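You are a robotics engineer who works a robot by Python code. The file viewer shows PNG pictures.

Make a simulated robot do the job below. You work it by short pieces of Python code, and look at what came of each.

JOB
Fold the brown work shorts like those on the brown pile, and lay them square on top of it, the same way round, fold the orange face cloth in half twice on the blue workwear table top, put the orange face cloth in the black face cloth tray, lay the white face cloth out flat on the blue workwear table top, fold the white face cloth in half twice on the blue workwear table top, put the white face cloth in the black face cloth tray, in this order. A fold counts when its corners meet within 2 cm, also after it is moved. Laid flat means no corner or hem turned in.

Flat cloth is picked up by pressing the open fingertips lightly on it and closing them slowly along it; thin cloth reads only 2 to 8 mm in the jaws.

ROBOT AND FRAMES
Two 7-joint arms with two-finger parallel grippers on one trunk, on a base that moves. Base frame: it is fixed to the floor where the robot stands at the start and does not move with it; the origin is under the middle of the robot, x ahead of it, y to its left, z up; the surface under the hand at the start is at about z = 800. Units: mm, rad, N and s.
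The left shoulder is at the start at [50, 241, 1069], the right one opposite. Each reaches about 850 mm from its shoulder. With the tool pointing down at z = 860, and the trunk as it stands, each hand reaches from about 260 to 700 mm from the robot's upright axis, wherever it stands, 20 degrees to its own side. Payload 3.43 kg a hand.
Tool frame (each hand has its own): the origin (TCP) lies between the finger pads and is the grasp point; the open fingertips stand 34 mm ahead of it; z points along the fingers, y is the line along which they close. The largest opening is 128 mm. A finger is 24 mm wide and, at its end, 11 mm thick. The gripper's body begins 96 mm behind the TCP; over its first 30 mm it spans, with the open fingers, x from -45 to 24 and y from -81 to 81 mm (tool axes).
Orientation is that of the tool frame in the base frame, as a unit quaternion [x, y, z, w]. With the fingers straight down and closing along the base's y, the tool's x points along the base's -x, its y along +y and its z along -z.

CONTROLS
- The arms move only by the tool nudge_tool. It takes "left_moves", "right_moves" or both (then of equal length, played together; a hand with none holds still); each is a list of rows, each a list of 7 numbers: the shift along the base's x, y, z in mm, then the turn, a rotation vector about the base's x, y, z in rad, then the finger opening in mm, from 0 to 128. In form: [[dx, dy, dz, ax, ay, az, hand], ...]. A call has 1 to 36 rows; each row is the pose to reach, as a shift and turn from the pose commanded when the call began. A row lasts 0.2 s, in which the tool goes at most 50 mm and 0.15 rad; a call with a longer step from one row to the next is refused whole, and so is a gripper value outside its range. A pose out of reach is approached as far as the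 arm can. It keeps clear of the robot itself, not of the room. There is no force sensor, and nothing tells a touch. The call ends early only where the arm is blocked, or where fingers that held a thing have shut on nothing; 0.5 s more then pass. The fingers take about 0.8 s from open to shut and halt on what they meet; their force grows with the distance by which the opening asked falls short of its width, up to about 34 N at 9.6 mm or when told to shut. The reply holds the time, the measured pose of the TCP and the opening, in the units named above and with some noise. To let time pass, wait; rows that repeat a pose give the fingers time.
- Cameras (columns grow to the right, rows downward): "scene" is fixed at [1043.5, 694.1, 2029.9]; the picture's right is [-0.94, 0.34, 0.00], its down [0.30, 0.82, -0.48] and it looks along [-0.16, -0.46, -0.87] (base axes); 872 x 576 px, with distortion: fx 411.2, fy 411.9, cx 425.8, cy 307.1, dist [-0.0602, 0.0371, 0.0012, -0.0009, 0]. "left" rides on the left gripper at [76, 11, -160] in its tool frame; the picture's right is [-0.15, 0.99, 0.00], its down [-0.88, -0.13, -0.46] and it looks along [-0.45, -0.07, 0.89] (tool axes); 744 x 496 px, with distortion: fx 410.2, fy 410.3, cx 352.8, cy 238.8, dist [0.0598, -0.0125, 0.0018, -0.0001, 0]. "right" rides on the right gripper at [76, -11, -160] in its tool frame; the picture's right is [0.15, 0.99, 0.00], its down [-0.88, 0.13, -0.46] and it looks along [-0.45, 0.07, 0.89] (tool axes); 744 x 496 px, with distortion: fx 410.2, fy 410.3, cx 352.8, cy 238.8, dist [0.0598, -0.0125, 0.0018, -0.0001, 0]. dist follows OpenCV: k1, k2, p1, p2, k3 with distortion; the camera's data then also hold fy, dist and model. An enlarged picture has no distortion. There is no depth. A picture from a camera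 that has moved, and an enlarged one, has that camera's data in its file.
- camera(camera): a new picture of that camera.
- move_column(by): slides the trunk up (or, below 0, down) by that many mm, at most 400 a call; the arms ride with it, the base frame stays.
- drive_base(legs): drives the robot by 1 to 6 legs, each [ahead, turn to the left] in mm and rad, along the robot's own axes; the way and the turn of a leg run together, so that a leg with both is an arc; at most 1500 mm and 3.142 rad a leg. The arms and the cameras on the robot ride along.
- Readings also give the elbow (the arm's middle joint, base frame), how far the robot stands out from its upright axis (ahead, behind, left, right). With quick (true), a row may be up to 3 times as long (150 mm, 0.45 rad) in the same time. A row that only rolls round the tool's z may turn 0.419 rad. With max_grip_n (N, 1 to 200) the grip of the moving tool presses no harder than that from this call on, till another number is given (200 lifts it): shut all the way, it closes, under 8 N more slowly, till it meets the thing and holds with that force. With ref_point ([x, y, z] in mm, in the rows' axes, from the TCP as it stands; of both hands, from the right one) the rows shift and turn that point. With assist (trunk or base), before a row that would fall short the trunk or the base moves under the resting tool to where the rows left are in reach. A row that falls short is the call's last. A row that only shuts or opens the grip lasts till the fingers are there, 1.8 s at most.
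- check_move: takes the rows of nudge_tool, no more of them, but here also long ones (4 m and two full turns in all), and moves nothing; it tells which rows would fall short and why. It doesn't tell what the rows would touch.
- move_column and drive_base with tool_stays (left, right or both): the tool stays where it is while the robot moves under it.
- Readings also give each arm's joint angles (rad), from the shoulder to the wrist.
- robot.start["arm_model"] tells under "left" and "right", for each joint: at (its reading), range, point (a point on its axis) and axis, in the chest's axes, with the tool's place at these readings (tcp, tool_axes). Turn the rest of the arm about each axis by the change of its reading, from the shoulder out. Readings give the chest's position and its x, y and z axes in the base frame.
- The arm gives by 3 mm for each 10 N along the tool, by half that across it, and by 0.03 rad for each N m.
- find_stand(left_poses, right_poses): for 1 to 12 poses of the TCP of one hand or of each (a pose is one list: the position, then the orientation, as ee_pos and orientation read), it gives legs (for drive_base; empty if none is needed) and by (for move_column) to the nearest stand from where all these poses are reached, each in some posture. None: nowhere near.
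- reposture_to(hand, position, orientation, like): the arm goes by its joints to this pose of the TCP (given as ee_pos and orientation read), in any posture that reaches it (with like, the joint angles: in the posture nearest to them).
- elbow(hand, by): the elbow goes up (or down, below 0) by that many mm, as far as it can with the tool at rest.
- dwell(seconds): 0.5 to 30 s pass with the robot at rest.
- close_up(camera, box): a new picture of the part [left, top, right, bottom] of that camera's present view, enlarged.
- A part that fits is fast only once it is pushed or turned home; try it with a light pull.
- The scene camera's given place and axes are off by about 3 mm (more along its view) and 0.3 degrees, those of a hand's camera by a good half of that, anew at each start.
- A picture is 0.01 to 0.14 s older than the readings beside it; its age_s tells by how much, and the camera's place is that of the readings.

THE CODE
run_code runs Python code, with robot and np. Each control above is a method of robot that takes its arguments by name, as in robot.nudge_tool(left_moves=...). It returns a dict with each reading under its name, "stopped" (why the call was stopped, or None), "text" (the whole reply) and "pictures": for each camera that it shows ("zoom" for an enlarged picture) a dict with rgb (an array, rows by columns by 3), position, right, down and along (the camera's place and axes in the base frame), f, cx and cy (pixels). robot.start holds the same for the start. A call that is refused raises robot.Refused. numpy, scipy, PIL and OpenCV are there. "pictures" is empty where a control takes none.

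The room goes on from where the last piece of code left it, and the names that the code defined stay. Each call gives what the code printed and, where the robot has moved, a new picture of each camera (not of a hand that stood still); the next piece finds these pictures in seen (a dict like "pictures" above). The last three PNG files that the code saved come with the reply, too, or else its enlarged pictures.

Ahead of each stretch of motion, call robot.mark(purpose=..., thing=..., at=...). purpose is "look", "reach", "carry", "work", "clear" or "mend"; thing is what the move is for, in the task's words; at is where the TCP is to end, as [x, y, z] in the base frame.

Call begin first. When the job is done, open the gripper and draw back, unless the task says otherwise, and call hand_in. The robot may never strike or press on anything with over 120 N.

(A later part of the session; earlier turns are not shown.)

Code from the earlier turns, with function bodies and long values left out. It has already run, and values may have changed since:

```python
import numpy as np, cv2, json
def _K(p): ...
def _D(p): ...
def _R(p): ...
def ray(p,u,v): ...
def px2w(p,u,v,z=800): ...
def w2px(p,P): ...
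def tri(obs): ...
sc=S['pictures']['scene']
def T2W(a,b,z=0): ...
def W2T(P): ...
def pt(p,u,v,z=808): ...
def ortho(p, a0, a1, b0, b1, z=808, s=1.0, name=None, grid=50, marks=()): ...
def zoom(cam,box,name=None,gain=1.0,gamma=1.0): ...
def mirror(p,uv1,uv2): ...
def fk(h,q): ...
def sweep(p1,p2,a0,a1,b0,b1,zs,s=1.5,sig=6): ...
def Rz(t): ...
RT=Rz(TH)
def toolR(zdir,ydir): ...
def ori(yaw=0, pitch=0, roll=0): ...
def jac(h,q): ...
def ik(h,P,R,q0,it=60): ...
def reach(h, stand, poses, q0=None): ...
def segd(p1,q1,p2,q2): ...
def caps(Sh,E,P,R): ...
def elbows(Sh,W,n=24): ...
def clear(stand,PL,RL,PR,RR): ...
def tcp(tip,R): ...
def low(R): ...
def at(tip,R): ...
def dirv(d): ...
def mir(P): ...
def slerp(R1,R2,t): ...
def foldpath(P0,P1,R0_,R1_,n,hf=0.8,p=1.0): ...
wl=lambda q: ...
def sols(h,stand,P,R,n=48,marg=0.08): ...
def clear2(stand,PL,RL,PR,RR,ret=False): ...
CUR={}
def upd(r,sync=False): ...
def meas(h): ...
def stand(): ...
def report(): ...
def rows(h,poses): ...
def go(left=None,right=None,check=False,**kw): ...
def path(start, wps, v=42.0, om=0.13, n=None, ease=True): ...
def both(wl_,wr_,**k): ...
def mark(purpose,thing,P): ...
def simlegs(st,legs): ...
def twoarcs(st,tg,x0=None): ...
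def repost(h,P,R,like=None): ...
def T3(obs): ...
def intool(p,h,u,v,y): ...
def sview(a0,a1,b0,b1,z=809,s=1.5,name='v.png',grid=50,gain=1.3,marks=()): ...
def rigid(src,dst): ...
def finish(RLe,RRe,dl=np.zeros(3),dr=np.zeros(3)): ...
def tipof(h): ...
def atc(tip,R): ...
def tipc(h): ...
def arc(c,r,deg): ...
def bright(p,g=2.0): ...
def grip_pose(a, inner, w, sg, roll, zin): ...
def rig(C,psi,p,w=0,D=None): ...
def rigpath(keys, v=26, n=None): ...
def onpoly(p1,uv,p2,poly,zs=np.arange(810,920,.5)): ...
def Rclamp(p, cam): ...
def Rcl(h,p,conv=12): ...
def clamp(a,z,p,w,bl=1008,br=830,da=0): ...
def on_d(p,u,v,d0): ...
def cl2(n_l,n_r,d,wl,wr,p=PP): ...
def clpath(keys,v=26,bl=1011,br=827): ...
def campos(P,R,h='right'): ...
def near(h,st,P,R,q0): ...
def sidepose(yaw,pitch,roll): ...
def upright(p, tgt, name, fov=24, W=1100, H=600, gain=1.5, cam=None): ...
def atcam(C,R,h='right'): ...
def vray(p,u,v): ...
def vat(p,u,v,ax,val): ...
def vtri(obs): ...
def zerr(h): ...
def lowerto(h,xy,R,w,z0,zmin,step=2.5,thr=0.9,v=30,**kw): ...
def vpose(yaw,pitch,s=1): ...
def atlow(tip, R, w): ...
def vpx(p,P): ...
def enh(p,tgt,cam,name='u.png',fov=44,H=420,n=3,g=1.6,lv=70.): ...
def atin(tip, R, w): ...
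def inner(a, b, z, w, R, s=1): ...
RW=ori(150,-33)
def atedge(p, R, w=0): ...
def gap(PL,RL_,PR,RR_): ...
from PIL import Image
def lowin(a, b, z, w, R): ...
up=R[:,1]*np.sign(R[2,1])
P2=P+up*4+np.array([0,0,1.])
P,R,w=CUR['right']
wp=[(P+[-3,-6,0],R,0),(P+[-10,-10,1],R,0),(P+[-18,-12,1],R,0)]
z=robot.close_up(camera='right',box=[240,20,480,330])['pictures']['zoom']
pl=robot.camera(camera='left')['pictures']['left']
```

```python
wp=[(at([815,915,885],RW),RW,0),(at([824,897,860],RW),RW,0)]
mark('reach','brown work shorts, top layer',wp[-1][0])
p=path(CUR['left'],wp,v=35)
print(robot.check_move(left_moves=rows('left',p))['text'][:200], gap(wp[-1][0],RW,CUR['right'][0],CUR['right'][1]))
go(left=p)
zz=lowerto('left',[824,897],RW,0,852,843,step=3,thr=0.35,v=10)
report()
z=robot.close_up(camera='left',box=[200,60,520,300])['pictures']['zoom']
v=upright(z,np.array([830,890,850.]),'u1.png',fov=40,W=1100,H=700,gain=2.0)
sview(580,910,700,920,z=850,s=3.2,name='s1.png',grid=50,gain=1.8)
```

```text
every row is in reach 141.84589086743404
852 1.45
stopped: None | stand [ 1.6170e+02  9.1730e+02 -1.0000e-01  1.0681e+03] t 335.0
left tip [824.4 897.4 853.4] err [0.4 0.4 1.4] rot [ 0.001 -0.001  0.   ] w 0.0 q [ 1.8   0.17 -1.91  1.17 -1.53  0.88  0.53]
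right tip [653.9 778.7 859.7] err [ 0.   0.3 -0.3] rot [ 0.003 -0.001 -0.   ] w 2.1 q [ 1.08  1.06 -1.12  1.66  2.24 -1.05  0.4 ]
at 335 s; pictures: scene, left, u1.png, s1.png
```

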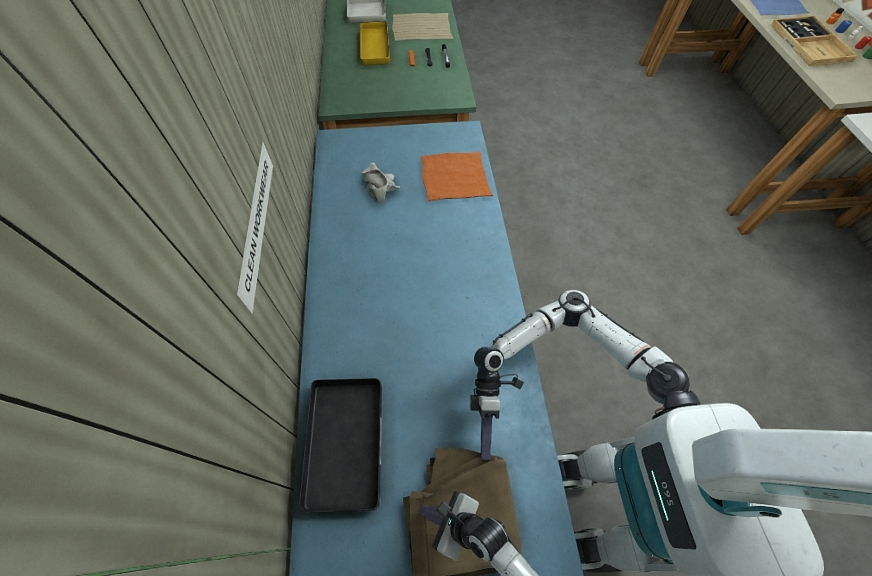

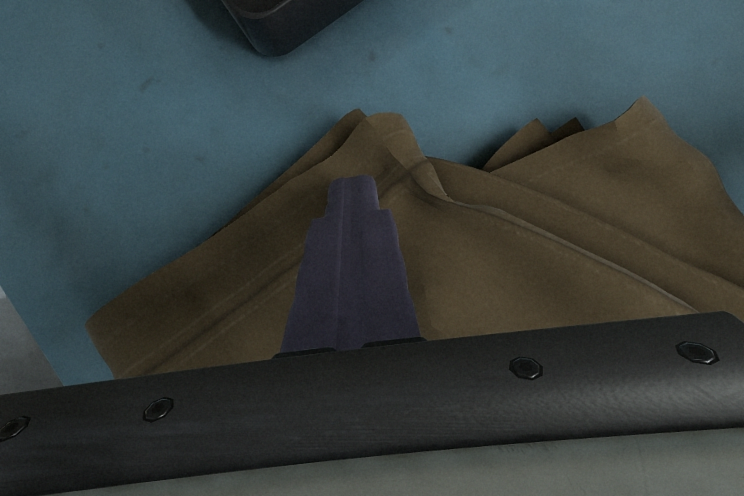

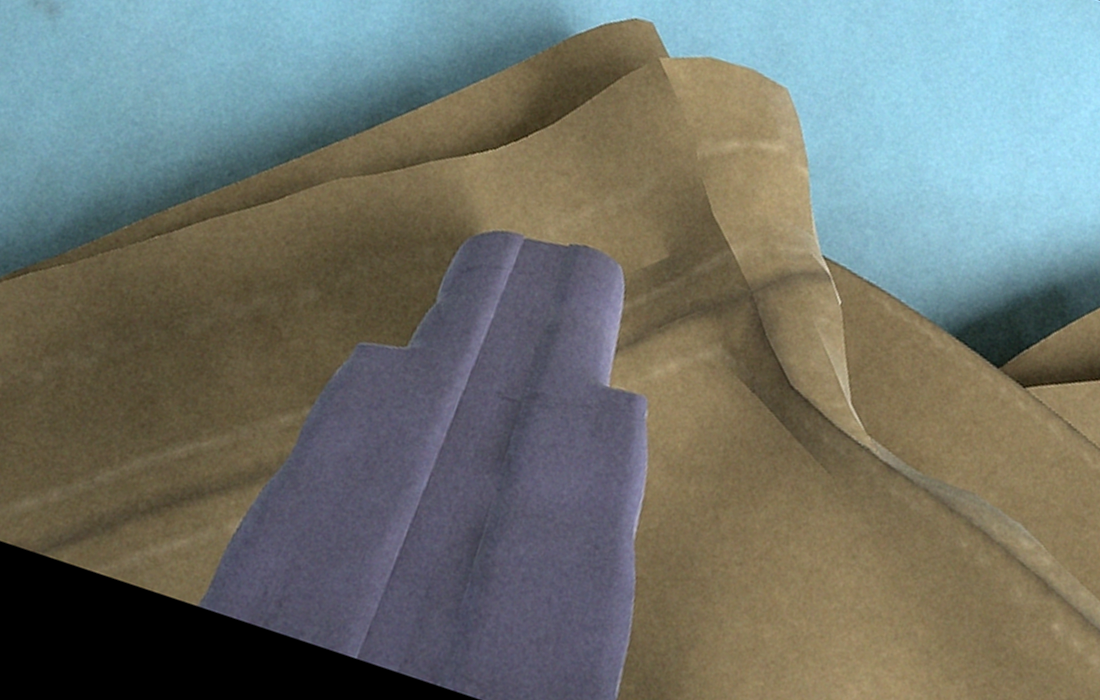

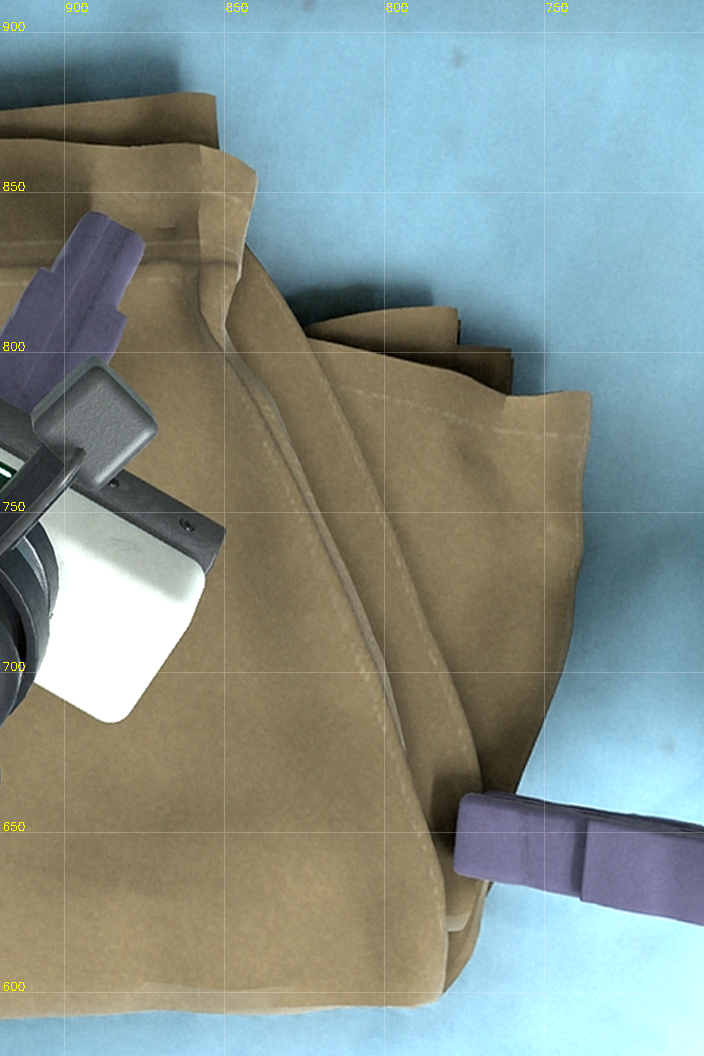

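```python
zz=lowerto('left',[824,897],RW,0,846,846,step=3,thr=0.35,v=10)
report()
z=robot.close_up(camera='left',box=[200,60,520,300])['pictures']['zoom']
v=upright(z,np.array([830,890,850.]),'u1.png',fov=40,W=1100,H=700,gain=2.0)
sview(780,910,800,960,z=850,s=5,name='s1.png',grid=50,gain=1.8)
```

```text
846 0.85
stopped: None | stand [ 1.6170e+02  9.1730e+02 -1.0000e-01  1.0681e+03] t 335.5
left tip [824.6 897.6 846.8] err [0.6 0.6 0.8] rot [ 0.001 -0.001  0.   ] w 0.0 q [ 1.79  0.17 -1.91  1.17 -1.54  0.87  0.54]
right tip [654.  778.7 859.6] err [ 0.1  0.3 -0.4] rot [ 0.003 -0.001 -0.   ] w 2.1 q [ 1.08  1.06 -1.12  1.66  2.24 -1.05  0.4 ]
at 336 s; pictures: scene, left, u1.png, s1.png
```

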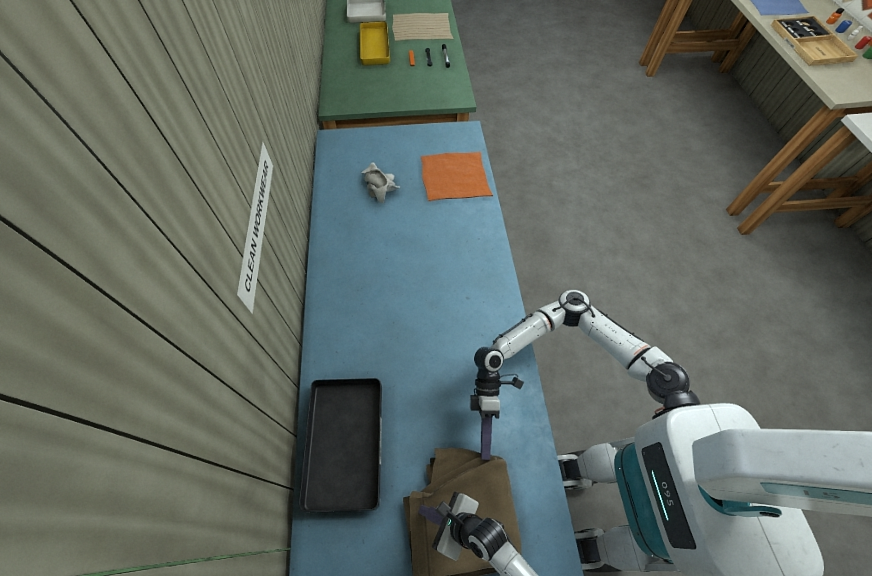

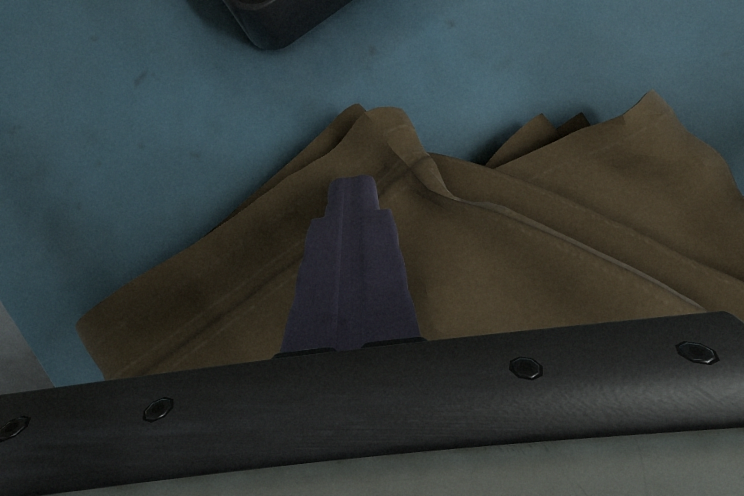

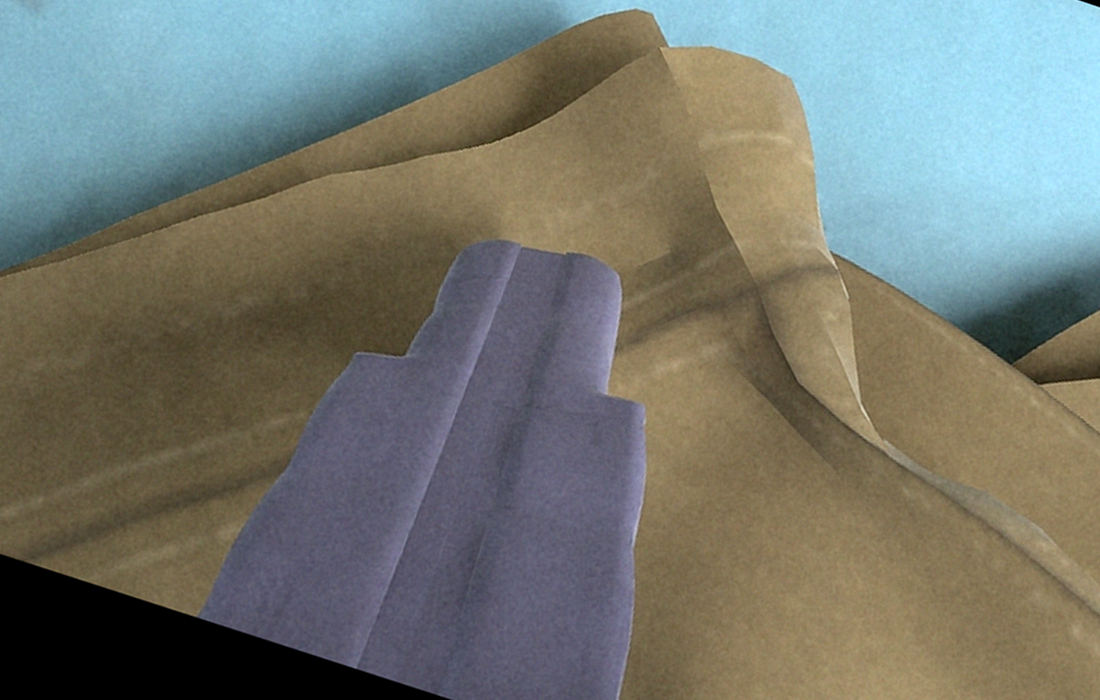

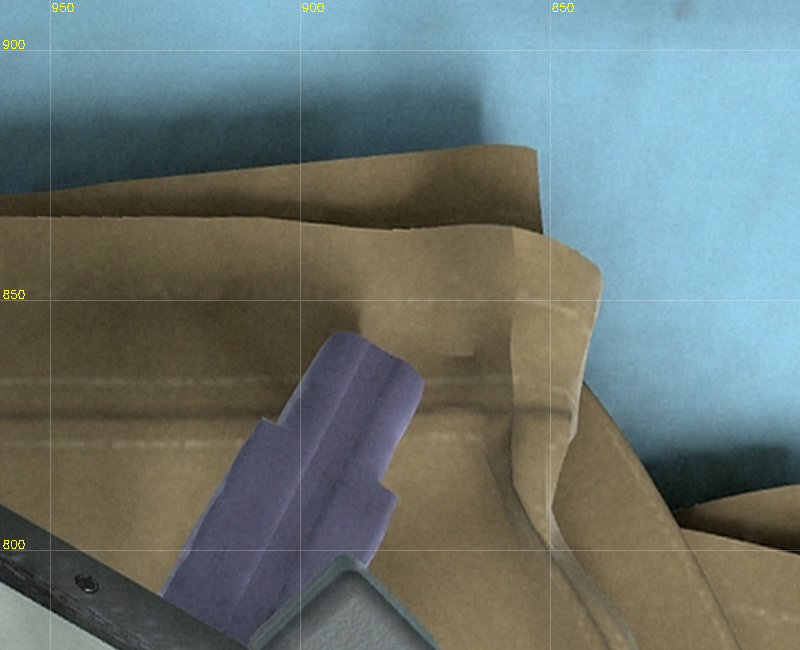

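```python
SCAM=RT.T@np.array(sc['position'],float)
def sray(a,b,z=850,db=3):
    d=np.array([a,b+db,z],float)-SCAM; return SCAM,d/np.linalg.norm(d)
def tri2(r1,r2):
    A=sum(np.eye(3)-np.outer(d,d) for o,d in (r1,r2)); B=sum((np.eye(3)-np.outer(d,d))@o for o,d in (r1,r2))
    X=np.linalg.solve(A,B); return np.round(X,1), round(float(np.linalg.norm(np.cross(X-r1[0],r1[1]))*2),1)
print('inner',tri2(vray(v,652,13),sray(880,852.7)))
print('top',tri2(vray(v,661,47),sray(864.6,857.5)))
print('top end',tri2(vray(v,792,78),sray(855,840)))
```

```text
inner (array([1231. ,  624.4, -791.1]), 579.7)
top (array([1000.3,  765.5,  168. ]), 239.7)
top end (array([-1277.7,  3206.1, 13622.6]), 4381.9)
at 336 s; pictures: none, as the robot has not moved
```

```python
def tri2(*rs):
    rs=[(o,d/np.linalg.norm(d)) for o,d in rs]
    A=sum(np.eye(3)-np.outer(d,d) for o,d in rs); B=sum((np.eye(3)-np.outer(d,d))@o for o,d in rs)
    X=np.linalg.solve(A,B); return np.round(X,1), [round(float(np.linalg.norm(np.cross(X-o,d))),1) for o,d in rs]
print(SCAM, W2T(v['position']))
print('inner',tri2(vray(v,652,13),sray(880,852.7)))
print('top',tri2(vray(v,661,47),sray(864.6,857.5)))
print('top end',tri2(vray(v,792,78),sray(855,840)))
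```

```text
[ 828.29730053  940.52678959 2029.9       ] [ 791.0769706   903.63645156 1057.4       ]
inner (array([881.1, 854.4, 828.1]), [0.2, 0.2])
top (array([864.5, 861.2, 857.1]), [0.2, 0.2])
top end (array([855.3, 843.7, 852.3]), [0.6, 0.6])
at 336 s; pictures: none, as the robot has not moved
```

```python
P,R,w=CUR['right']
mark('work','brown work shorts, inner waist seam',P+[-13,-1,0])
L=[(at([824,897,843.5],RW),RW,0)]*1
pr=[(P,R,0)]+path(CUR['right'],[(P+[-13,-1,0],R,0)],v=5)
go(left=L,right=pr); report()
z=robot.close_up(camera='left',box=[200,60,520,300])['pictures']['zoom']
v=upright(z,np.array([830,890,850.]),'u1.png',fov=40,W=1100,H=700,gain=2.0)
z=robot.close_up(camera='right',box=[240,20,480,330])['pictures']['zoom']
v2=upright(z,np.array([650,785,855.]),'u2.png',fov=42,W=1100,H=700,gain=2.2)
sview(580,910,700,920,z=850,s=3.2,name='s1.png',grid=50,gain=1.8)
```

```text
stopped: None | stand [ 1.6170e+02  9.1730e+02 -1.0000e-01  1.0681e+03] t 336.7
left tip [824.4 897.5 844.8] err [0.4 0.5 1.3] rot [ 0.001 -0.001  0.   ] w 0.0 q [ 1.79  0.17 -1.92  1.17 -1.54  0.86  0.54]
right tip [640.7 777.2 859.3] err [-0.1 -0.2 -0.7] rot [ 0.003 -0.002 -0.003] w 2.1 q [ 1.06  1.1  -1.12  1.71  2.24 -1.03  0.41]
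at 337 s; pictures: scene, right, u1.png, u2.png, s1.png
```

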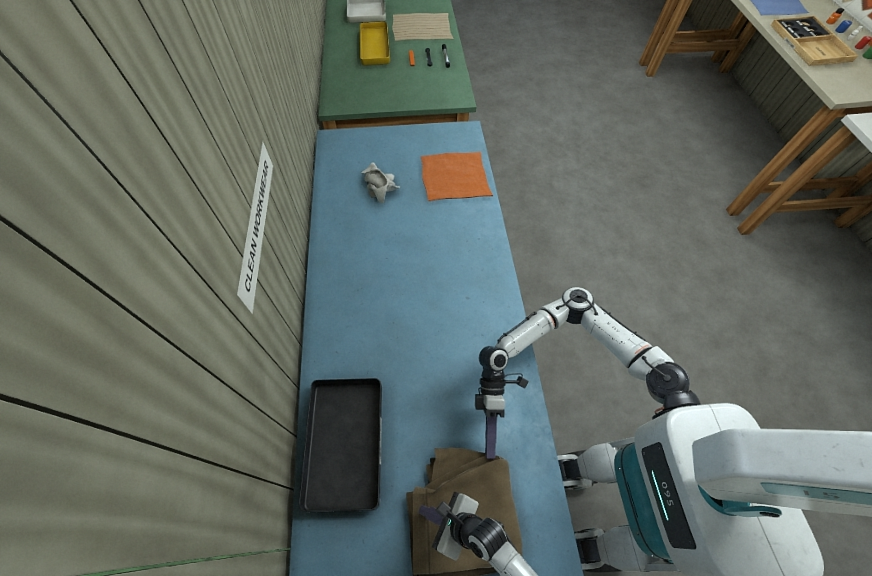

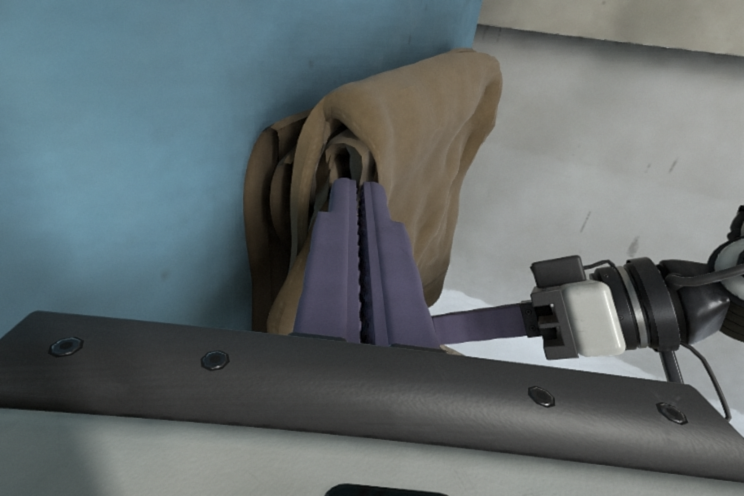

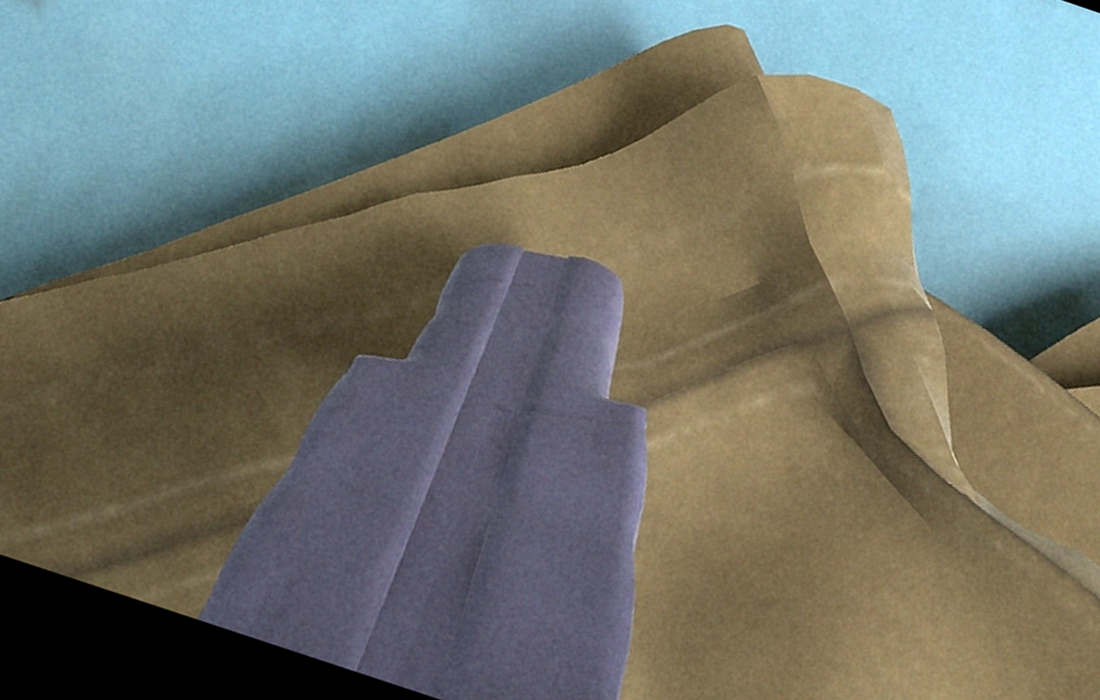

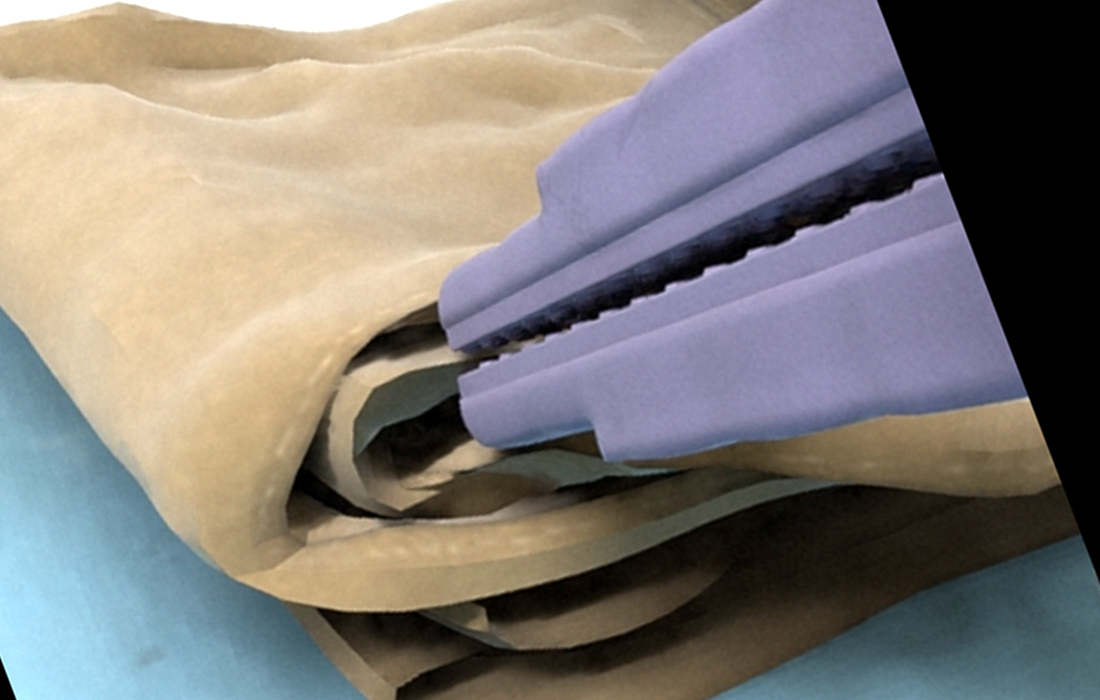

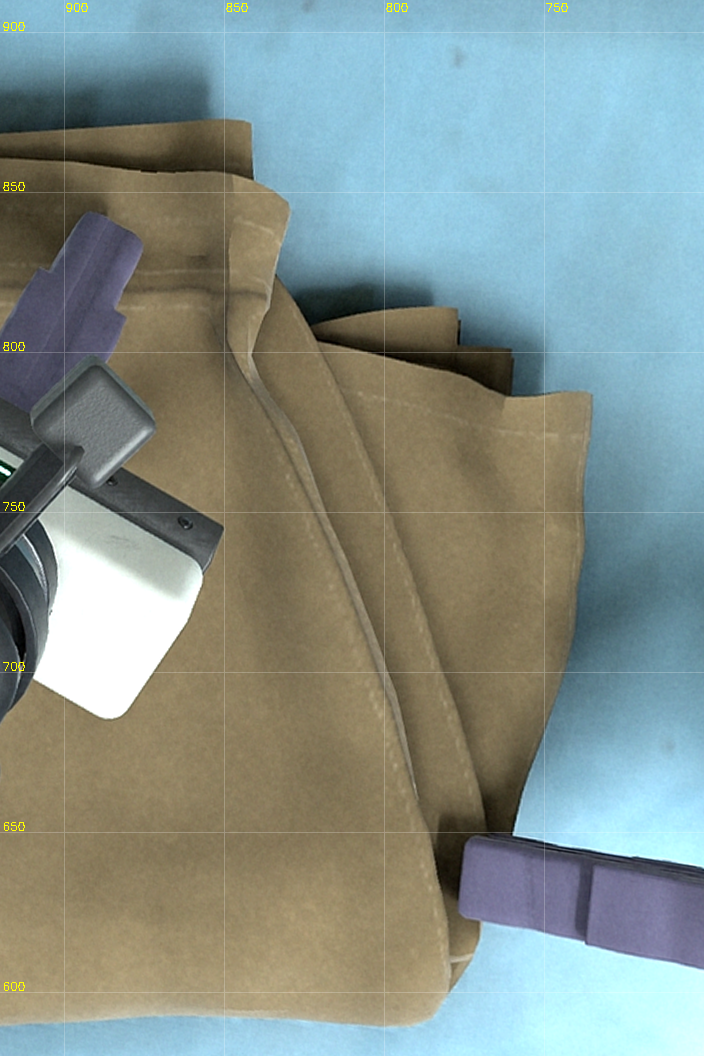

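```python
mark('work','brown work shorts, top layer',at([824,897,837],RW))
zz=lowerto('left',[824,897],RW,0,840,831,step=2.5,thr=2.2,v=10)
report()
z=robot.close_up(camera='left',box=[200,60,520,300])['pictures']['zoom']
v=upright(z,np.array([830,890,850.]),'u1.png',fov=40,W=1100,H=700,gain=2.0)
sview(780,910,800,960,z=850,s=5,name='s1.png',grid=50,gain=1.8)
```

```text
840 1.25
837.5 1.25
835.0 1.45
832.5 0.95
stopped: None | stand [ 1.6170e+02  9.1730e+02 -1.0000e-01  1.0681e+03] t 339.2
left tip [824.1 897.4 833.4] err [0.1 0.4 0.9] rot [ 0.001 -0.001  0.   ] w 0.0 q [ 1.77  0.17 -1.92  1.17 -1.56  0.85  0.55]
right tip [640.8 777.2 859.2] err [-0.  -0.2 -0.8] rot [ 0.003 -0.002 -0.003] w 2.1 q [ 1.06  1.1  -1.12  1.71  2.24 -1.03  0.41]
at 339 s; pictures: scene, left, u1.png, s1.png
```

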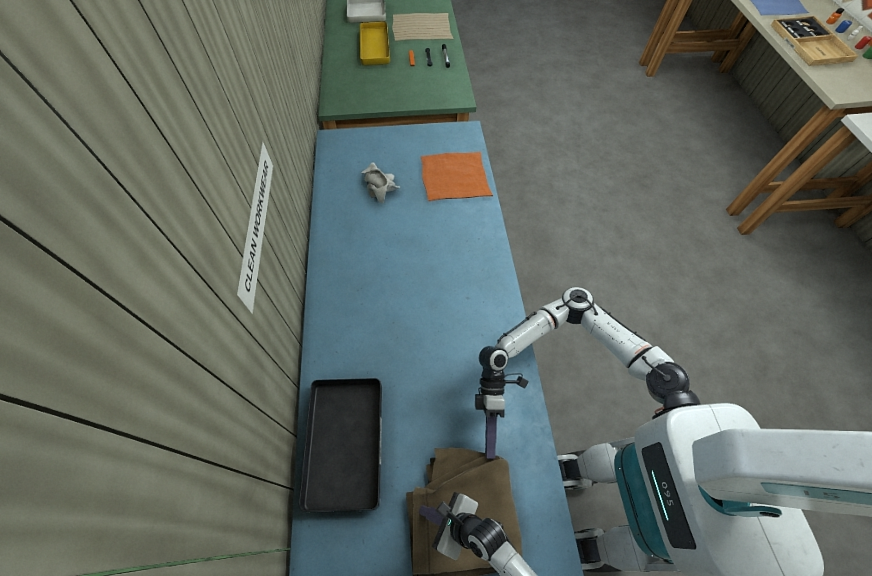

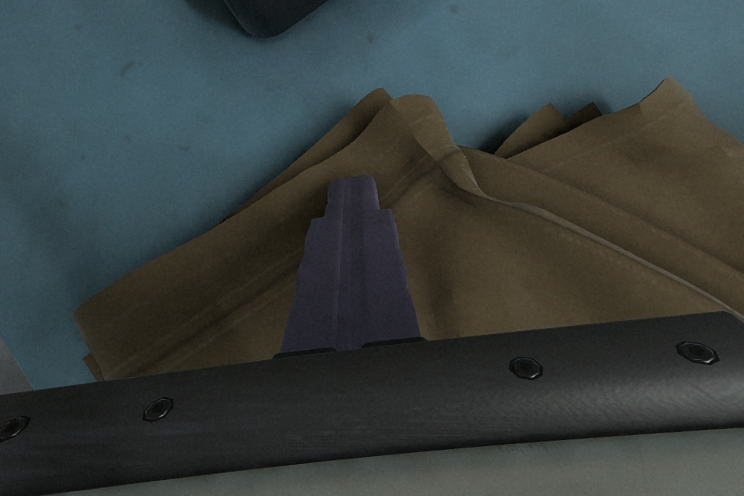

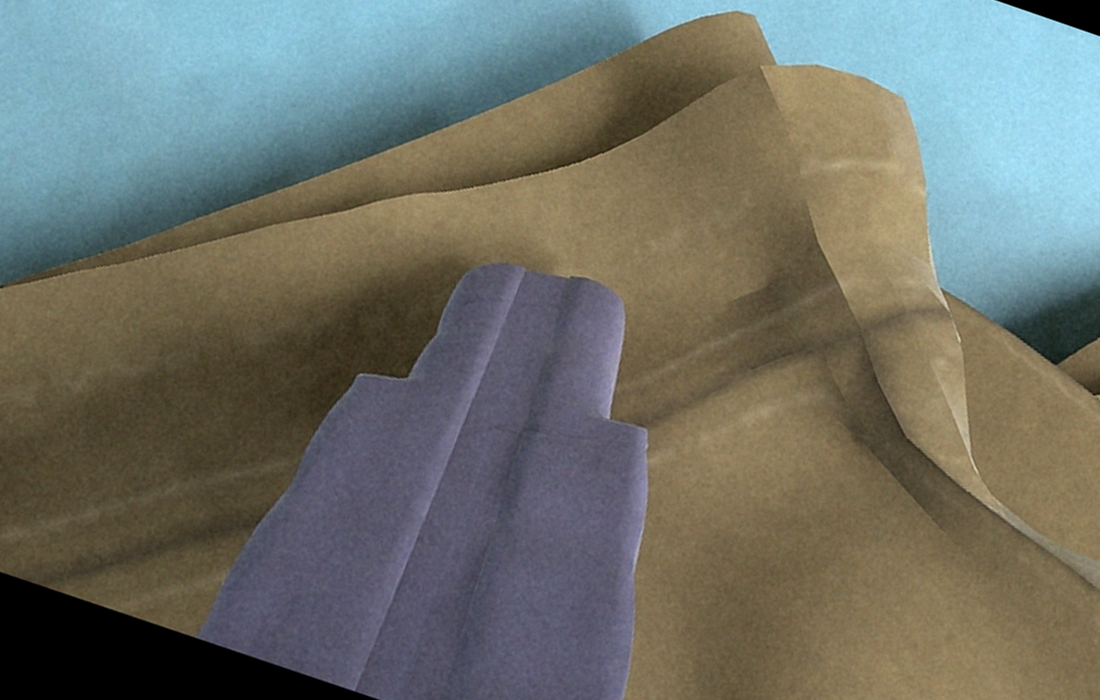

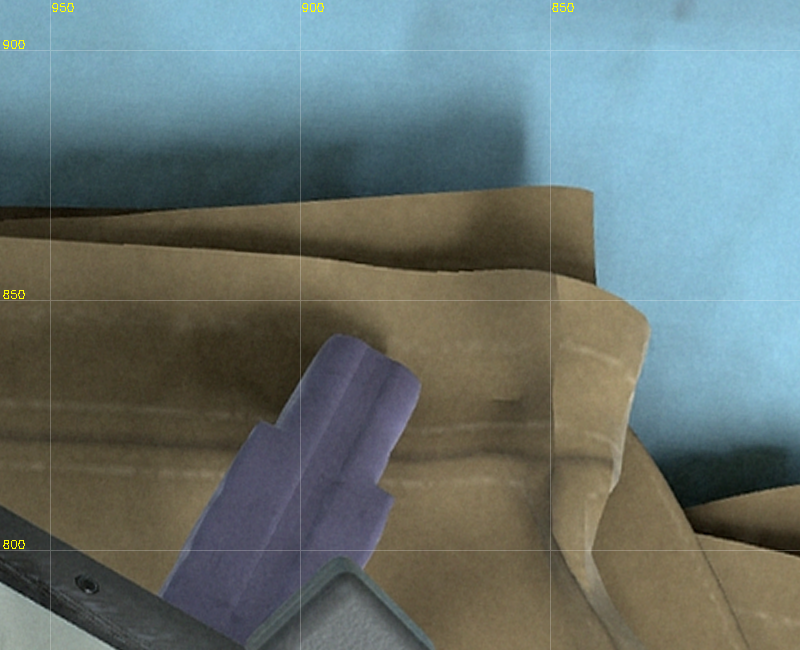

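```python
wp=[(at([824,897,829.5],RW),RW,0),(at([832,904,828.5],RW),RW,0)]
mark('work','brown work shorts, top layer',wp[-1][0])
go(left=path(CUR['left'],wp,v=4)); report()
z=robot.close_up(camera='left',box=[200,40,520,300])['pictures']['zoom']
v=upright(z,np.array([830,890,850.]),'u1.png',fov=44,W=1100,H=700,gain=2.0)
sview(580,910,700,1060,z=850,s=2.8,name='s1.png',grid=50,gain=1.8)
```

```text
stopped: None | stand [ 1.6170e+02  9.1730e+02 -1.0000e-01  1.0681e+03] t 340.4
left tip [831.8 903.9 830. ] err [-0.2 -0.1  1.5] rot [-0.     0.001 -0.   ] w 0.0 q [ 1.75  0.17 -1.92  1.14 -1.54  0.84  0.51]
right tip [640.8 777.2 859.3] err [-0.  -0.2 -0.7] rot [ 0.003 -0.002 -0.003] w 2.1 q [ 1.06  1.1  -1.12  1.71  2.24 -1.03  0.41]
at 341 s; pictures: scene, left, u1.png, s1.png
```

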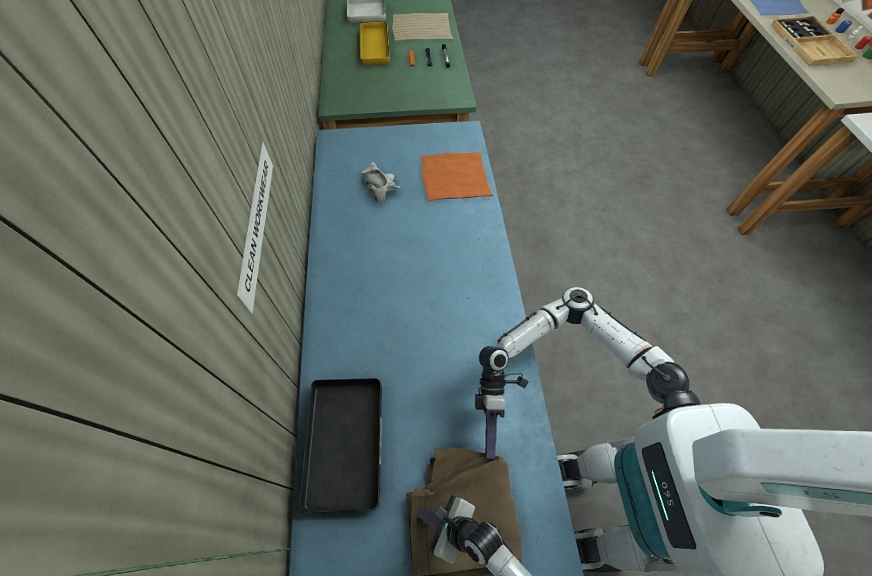

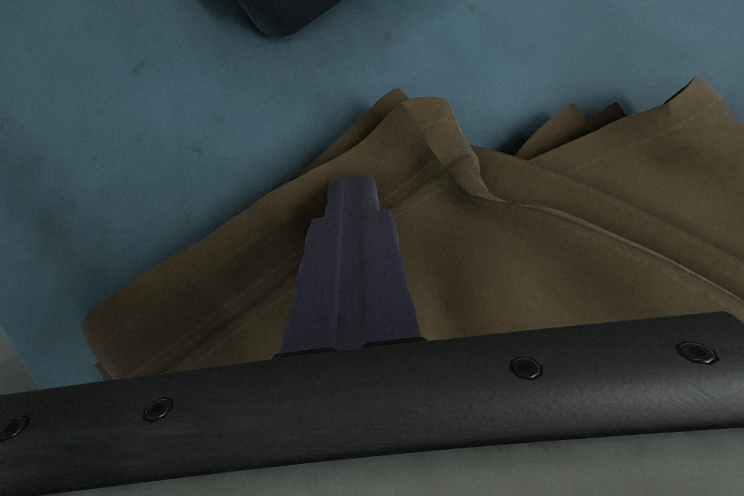

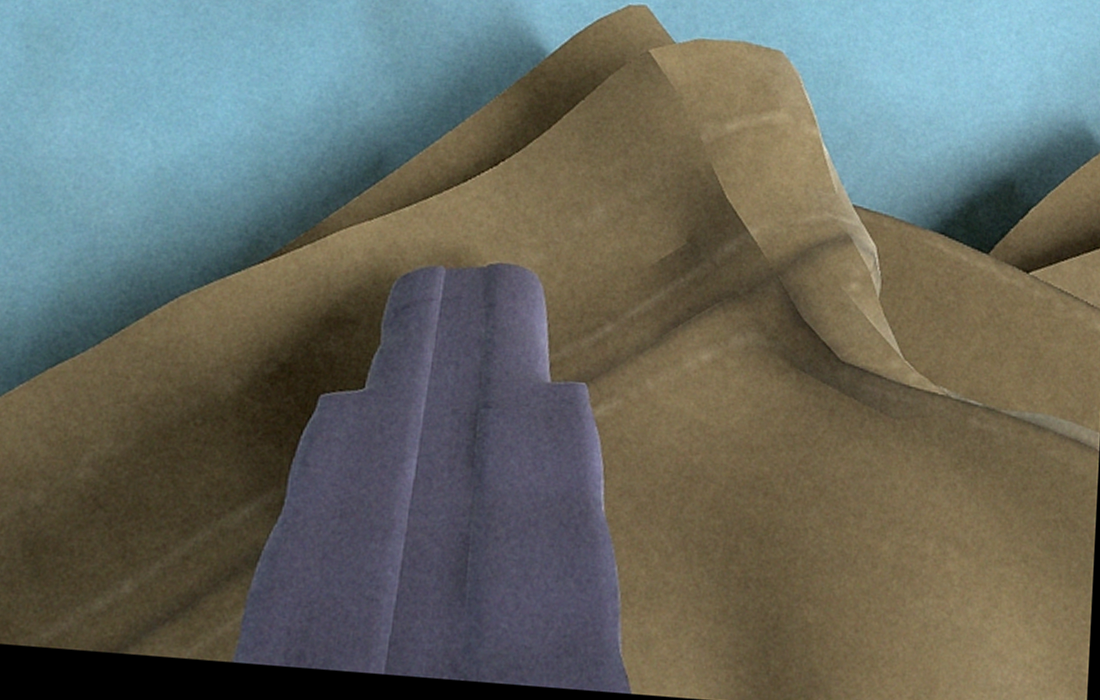

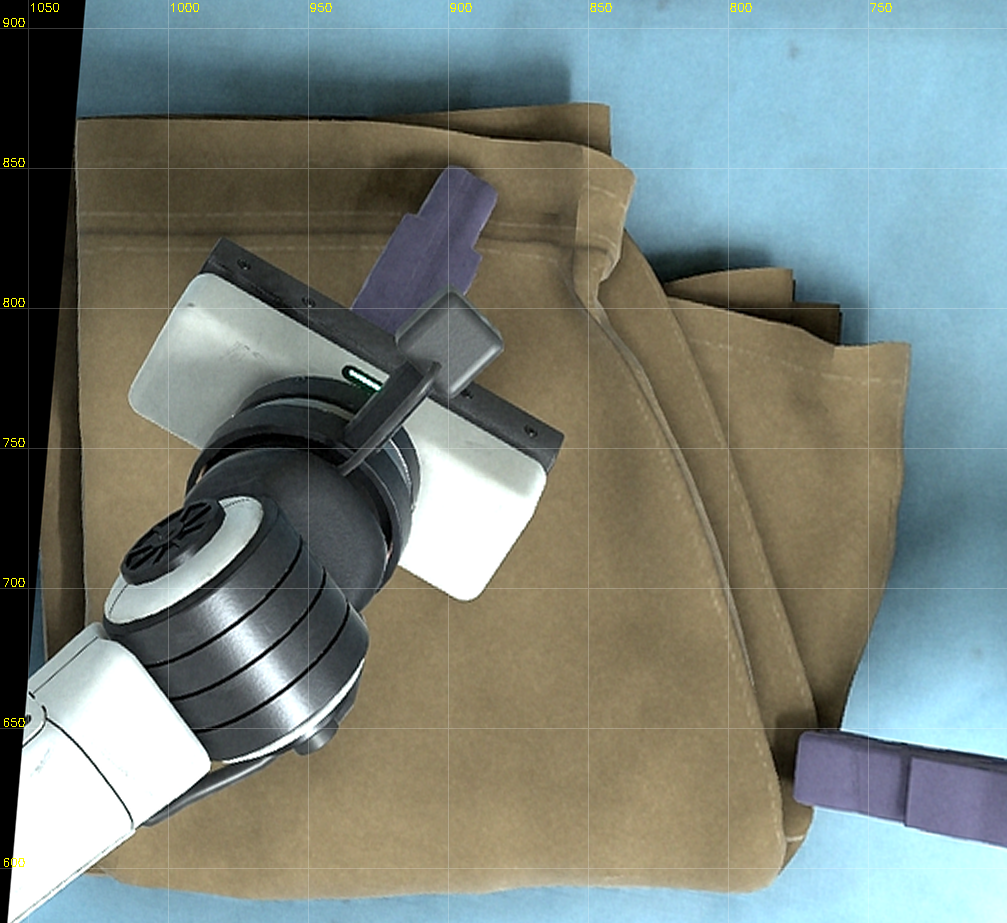

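```python
wp=[(at([836,901,826.5],RW),RW,0),(at([843,896,825.5],RW),RW,0)]
mark('work','brown work shorts, top layer',wp[-1][0])
go(left=path(CUR['left'],wp,v=4)); report()
z=robot.close_up(camera='left',box=[200,40,520,300])['pictures']['zoom']
v=upright(z,np.array([845,880,845.]),'u1.png',fov=44,W=1100,H=700,gain=2.0)
sview(580,910,700,1060,z=850,s=2.8,name='s1.png',grid=50,gain=1.8)
```

```text
stopped: None | stand [ 1.6170e+02  9.1730e+02 -1.0000e-01  1.0681e+03] t 341.8
left tip [842.4 896.7 827. ] err [-0.6  0.7  1.5] rot [0.001 0.001 0.   ] w 0.0 q [ 1.73  0.12 -1.9   1.04 -1.52  0.85  0.46]
right tip [640.7 777.1 859.3] err [-0.1 -0.3 -0.7] rot [ 0.003 -0.002 -0.003] w 2.1 q [ 1.06  1.1  -1.12  1.71  2.24 -1.03  0.41]
at 342 s; pictures: scene, left, u1.png, s1.png
```

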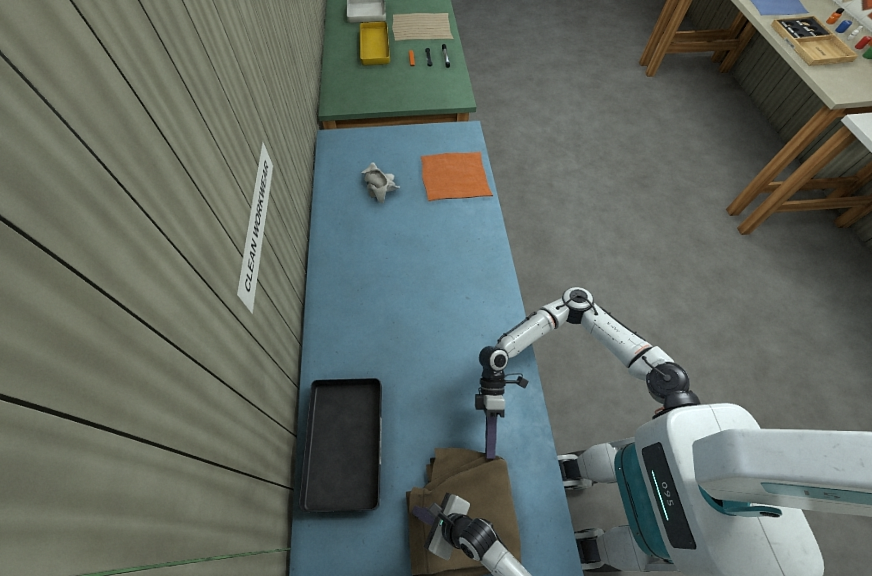

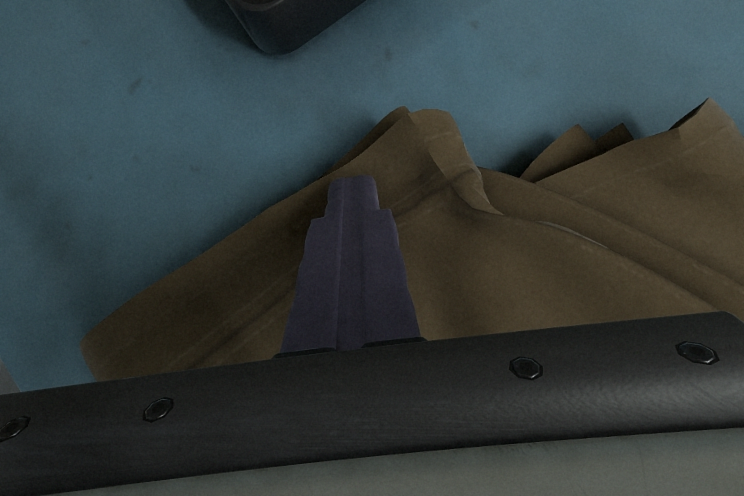

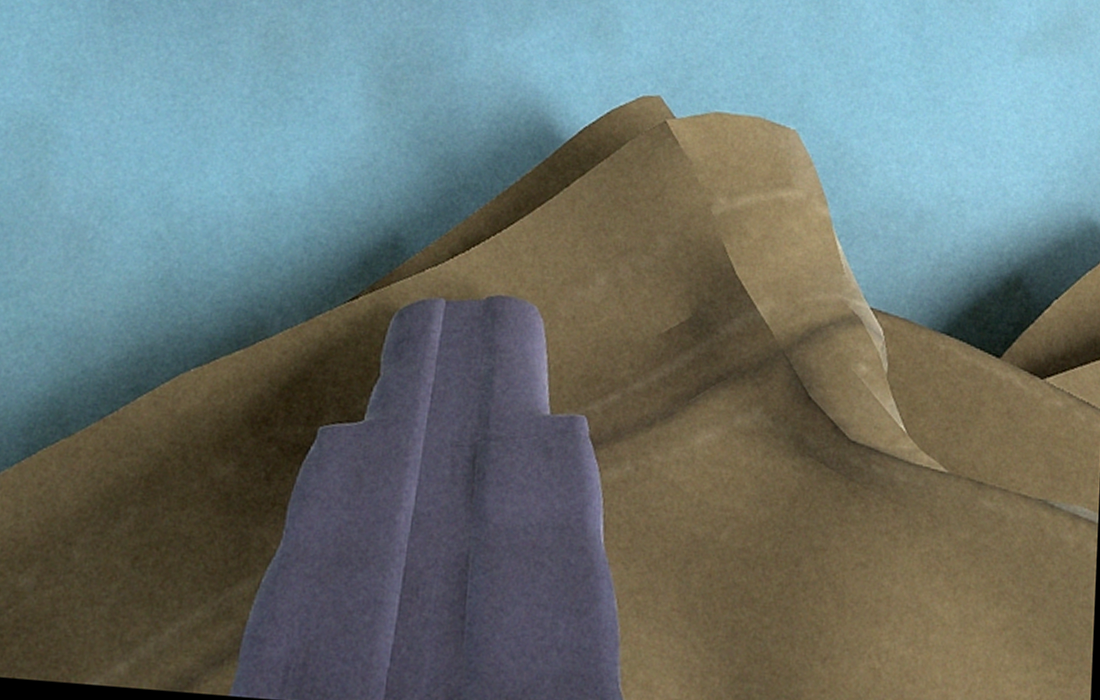

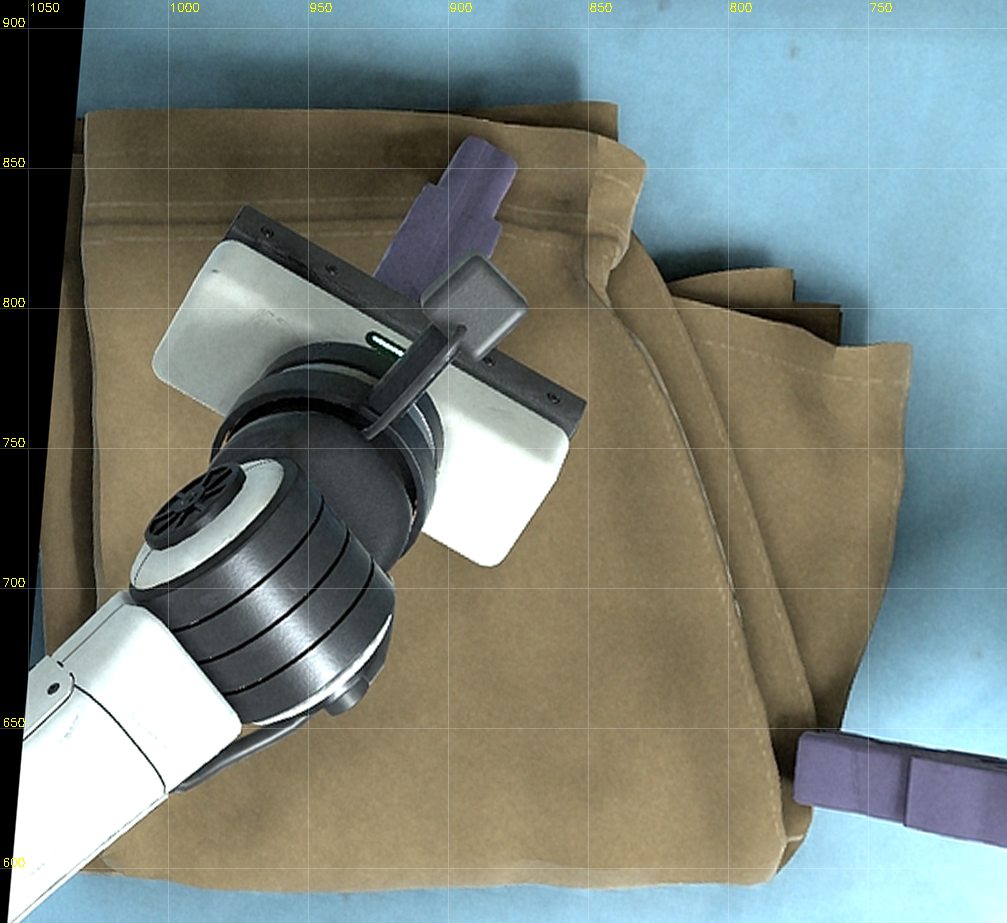

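```python
ortho(sc,560,920,700,1080,z=835,s=2.4,name='s0.png',grid=50)
im=np.array(Image.open('s0.png')).astype(float); Image.fromarray(np.clip(im*1.8,0,255).astype('uint8')).save('s0.png')
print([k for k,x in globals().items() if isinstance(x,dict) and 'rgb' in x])
import os; print(sorted(os.listdir('.'))[:80])
```

```text
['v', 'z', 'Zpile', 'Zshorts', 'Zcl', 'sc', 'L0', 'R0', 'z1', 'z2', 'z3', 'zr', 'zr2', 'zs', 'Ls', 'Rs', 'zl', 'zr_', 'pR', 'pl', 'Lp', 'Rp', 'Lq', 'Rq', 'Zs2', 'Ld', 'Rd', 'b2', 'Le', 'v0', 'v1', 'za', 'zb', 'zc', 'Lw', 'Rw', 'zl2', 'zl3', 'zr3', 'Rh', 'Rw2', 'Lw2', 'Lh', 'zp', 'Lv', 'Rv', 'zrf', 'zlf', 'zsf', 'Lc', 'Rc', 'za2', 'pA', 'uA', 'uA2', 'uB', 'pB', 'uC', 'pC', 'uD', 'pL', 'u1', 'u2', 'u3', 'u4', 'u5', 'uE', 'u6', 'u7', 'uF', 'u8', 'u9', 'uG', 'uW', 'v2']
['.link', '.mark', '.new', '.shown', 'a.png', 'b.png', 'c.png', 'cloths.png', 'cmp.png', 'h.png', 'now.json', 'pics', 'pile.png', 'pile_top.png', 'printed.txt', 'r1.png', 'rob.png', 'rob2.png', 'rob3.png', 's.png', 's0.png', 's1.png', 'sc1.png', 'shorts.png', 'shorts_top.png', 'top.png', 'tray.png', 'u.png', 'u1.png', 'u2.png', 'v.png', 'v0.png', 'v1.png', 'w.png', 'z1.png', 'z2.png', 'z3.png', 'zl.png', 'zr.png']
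at 342 s; pictures: s0.png
```

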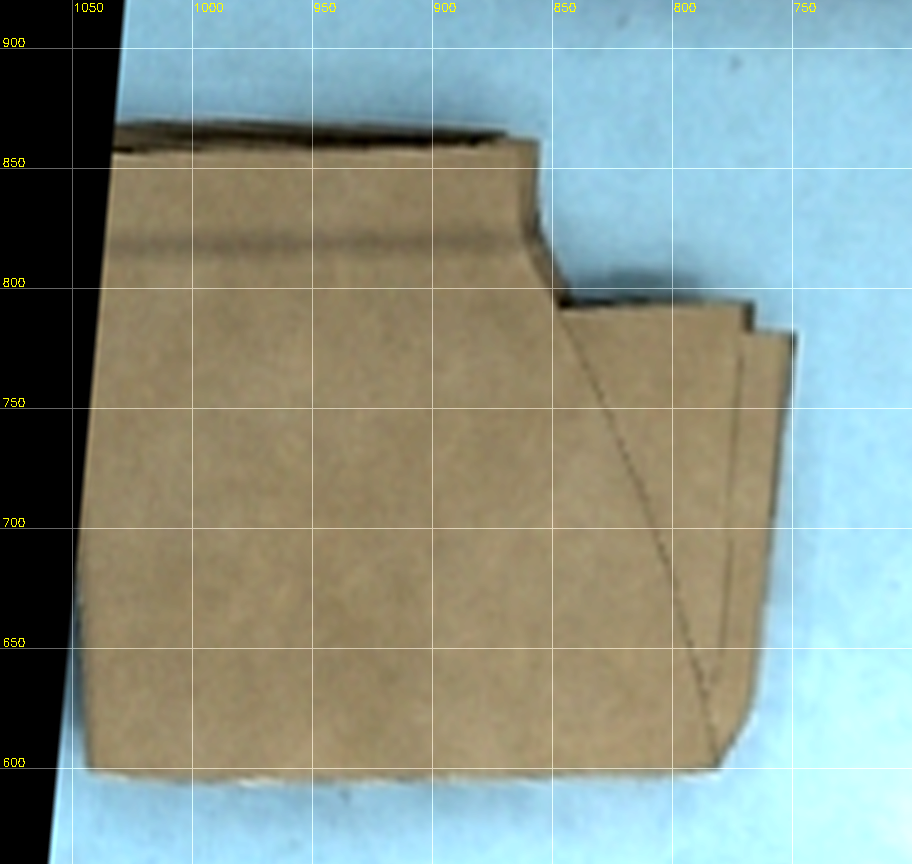

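```python
P,R,w=CUR['right']
mark('work','brown work shorts, inner waist seam',P+[-7,1,-1])
go(right=path(CUR['right'],[(P+[-7,1,-1],R,0)],v=4)); report()
z=robot.close_up(camera='left',box=[200,40,520,300])['pictures']['zoom']
v=upright(z,np.array([845,880,845.]),'u1.png',fov=44,W=1100,H=700,gain=2.0)
z=robot.close_up(camera='right',box=[240,20,480,330])['pictures']['zoom']
v2=upright(z,np.array([650,785,855.]),'u2.png',fov=42,W=1100,H=700,gain=2.2)
sview(580,910,700,1060,z=850,s=2.8,name='s1.png',grid=50,gain=1.8)
```

```text
stopped: None | stand [ 1.6170e+02  9.1730e+02 -1.0000e-01  1.0681e+03] t 342.9
left tip [842.3 896.5 827.2] err [-0.7  0.5  1.7] rot [-0.     0.001 -0.   ] w 0.0 q [ 1.73  0.12 -1.9   1.05 -1.52  0.85  0.46]
right tip [634.3 778.7 858.5] err [ 0.5  0.3 -0.5] rot [ 0.004 -0.005 -0.002] w 2.1 q [ 1.05  1.12 -1.12  1.74  2.24 -1.02  0.41]
at 343 s; pictures: scene, right, u1.png, u2.png, s1.png
```

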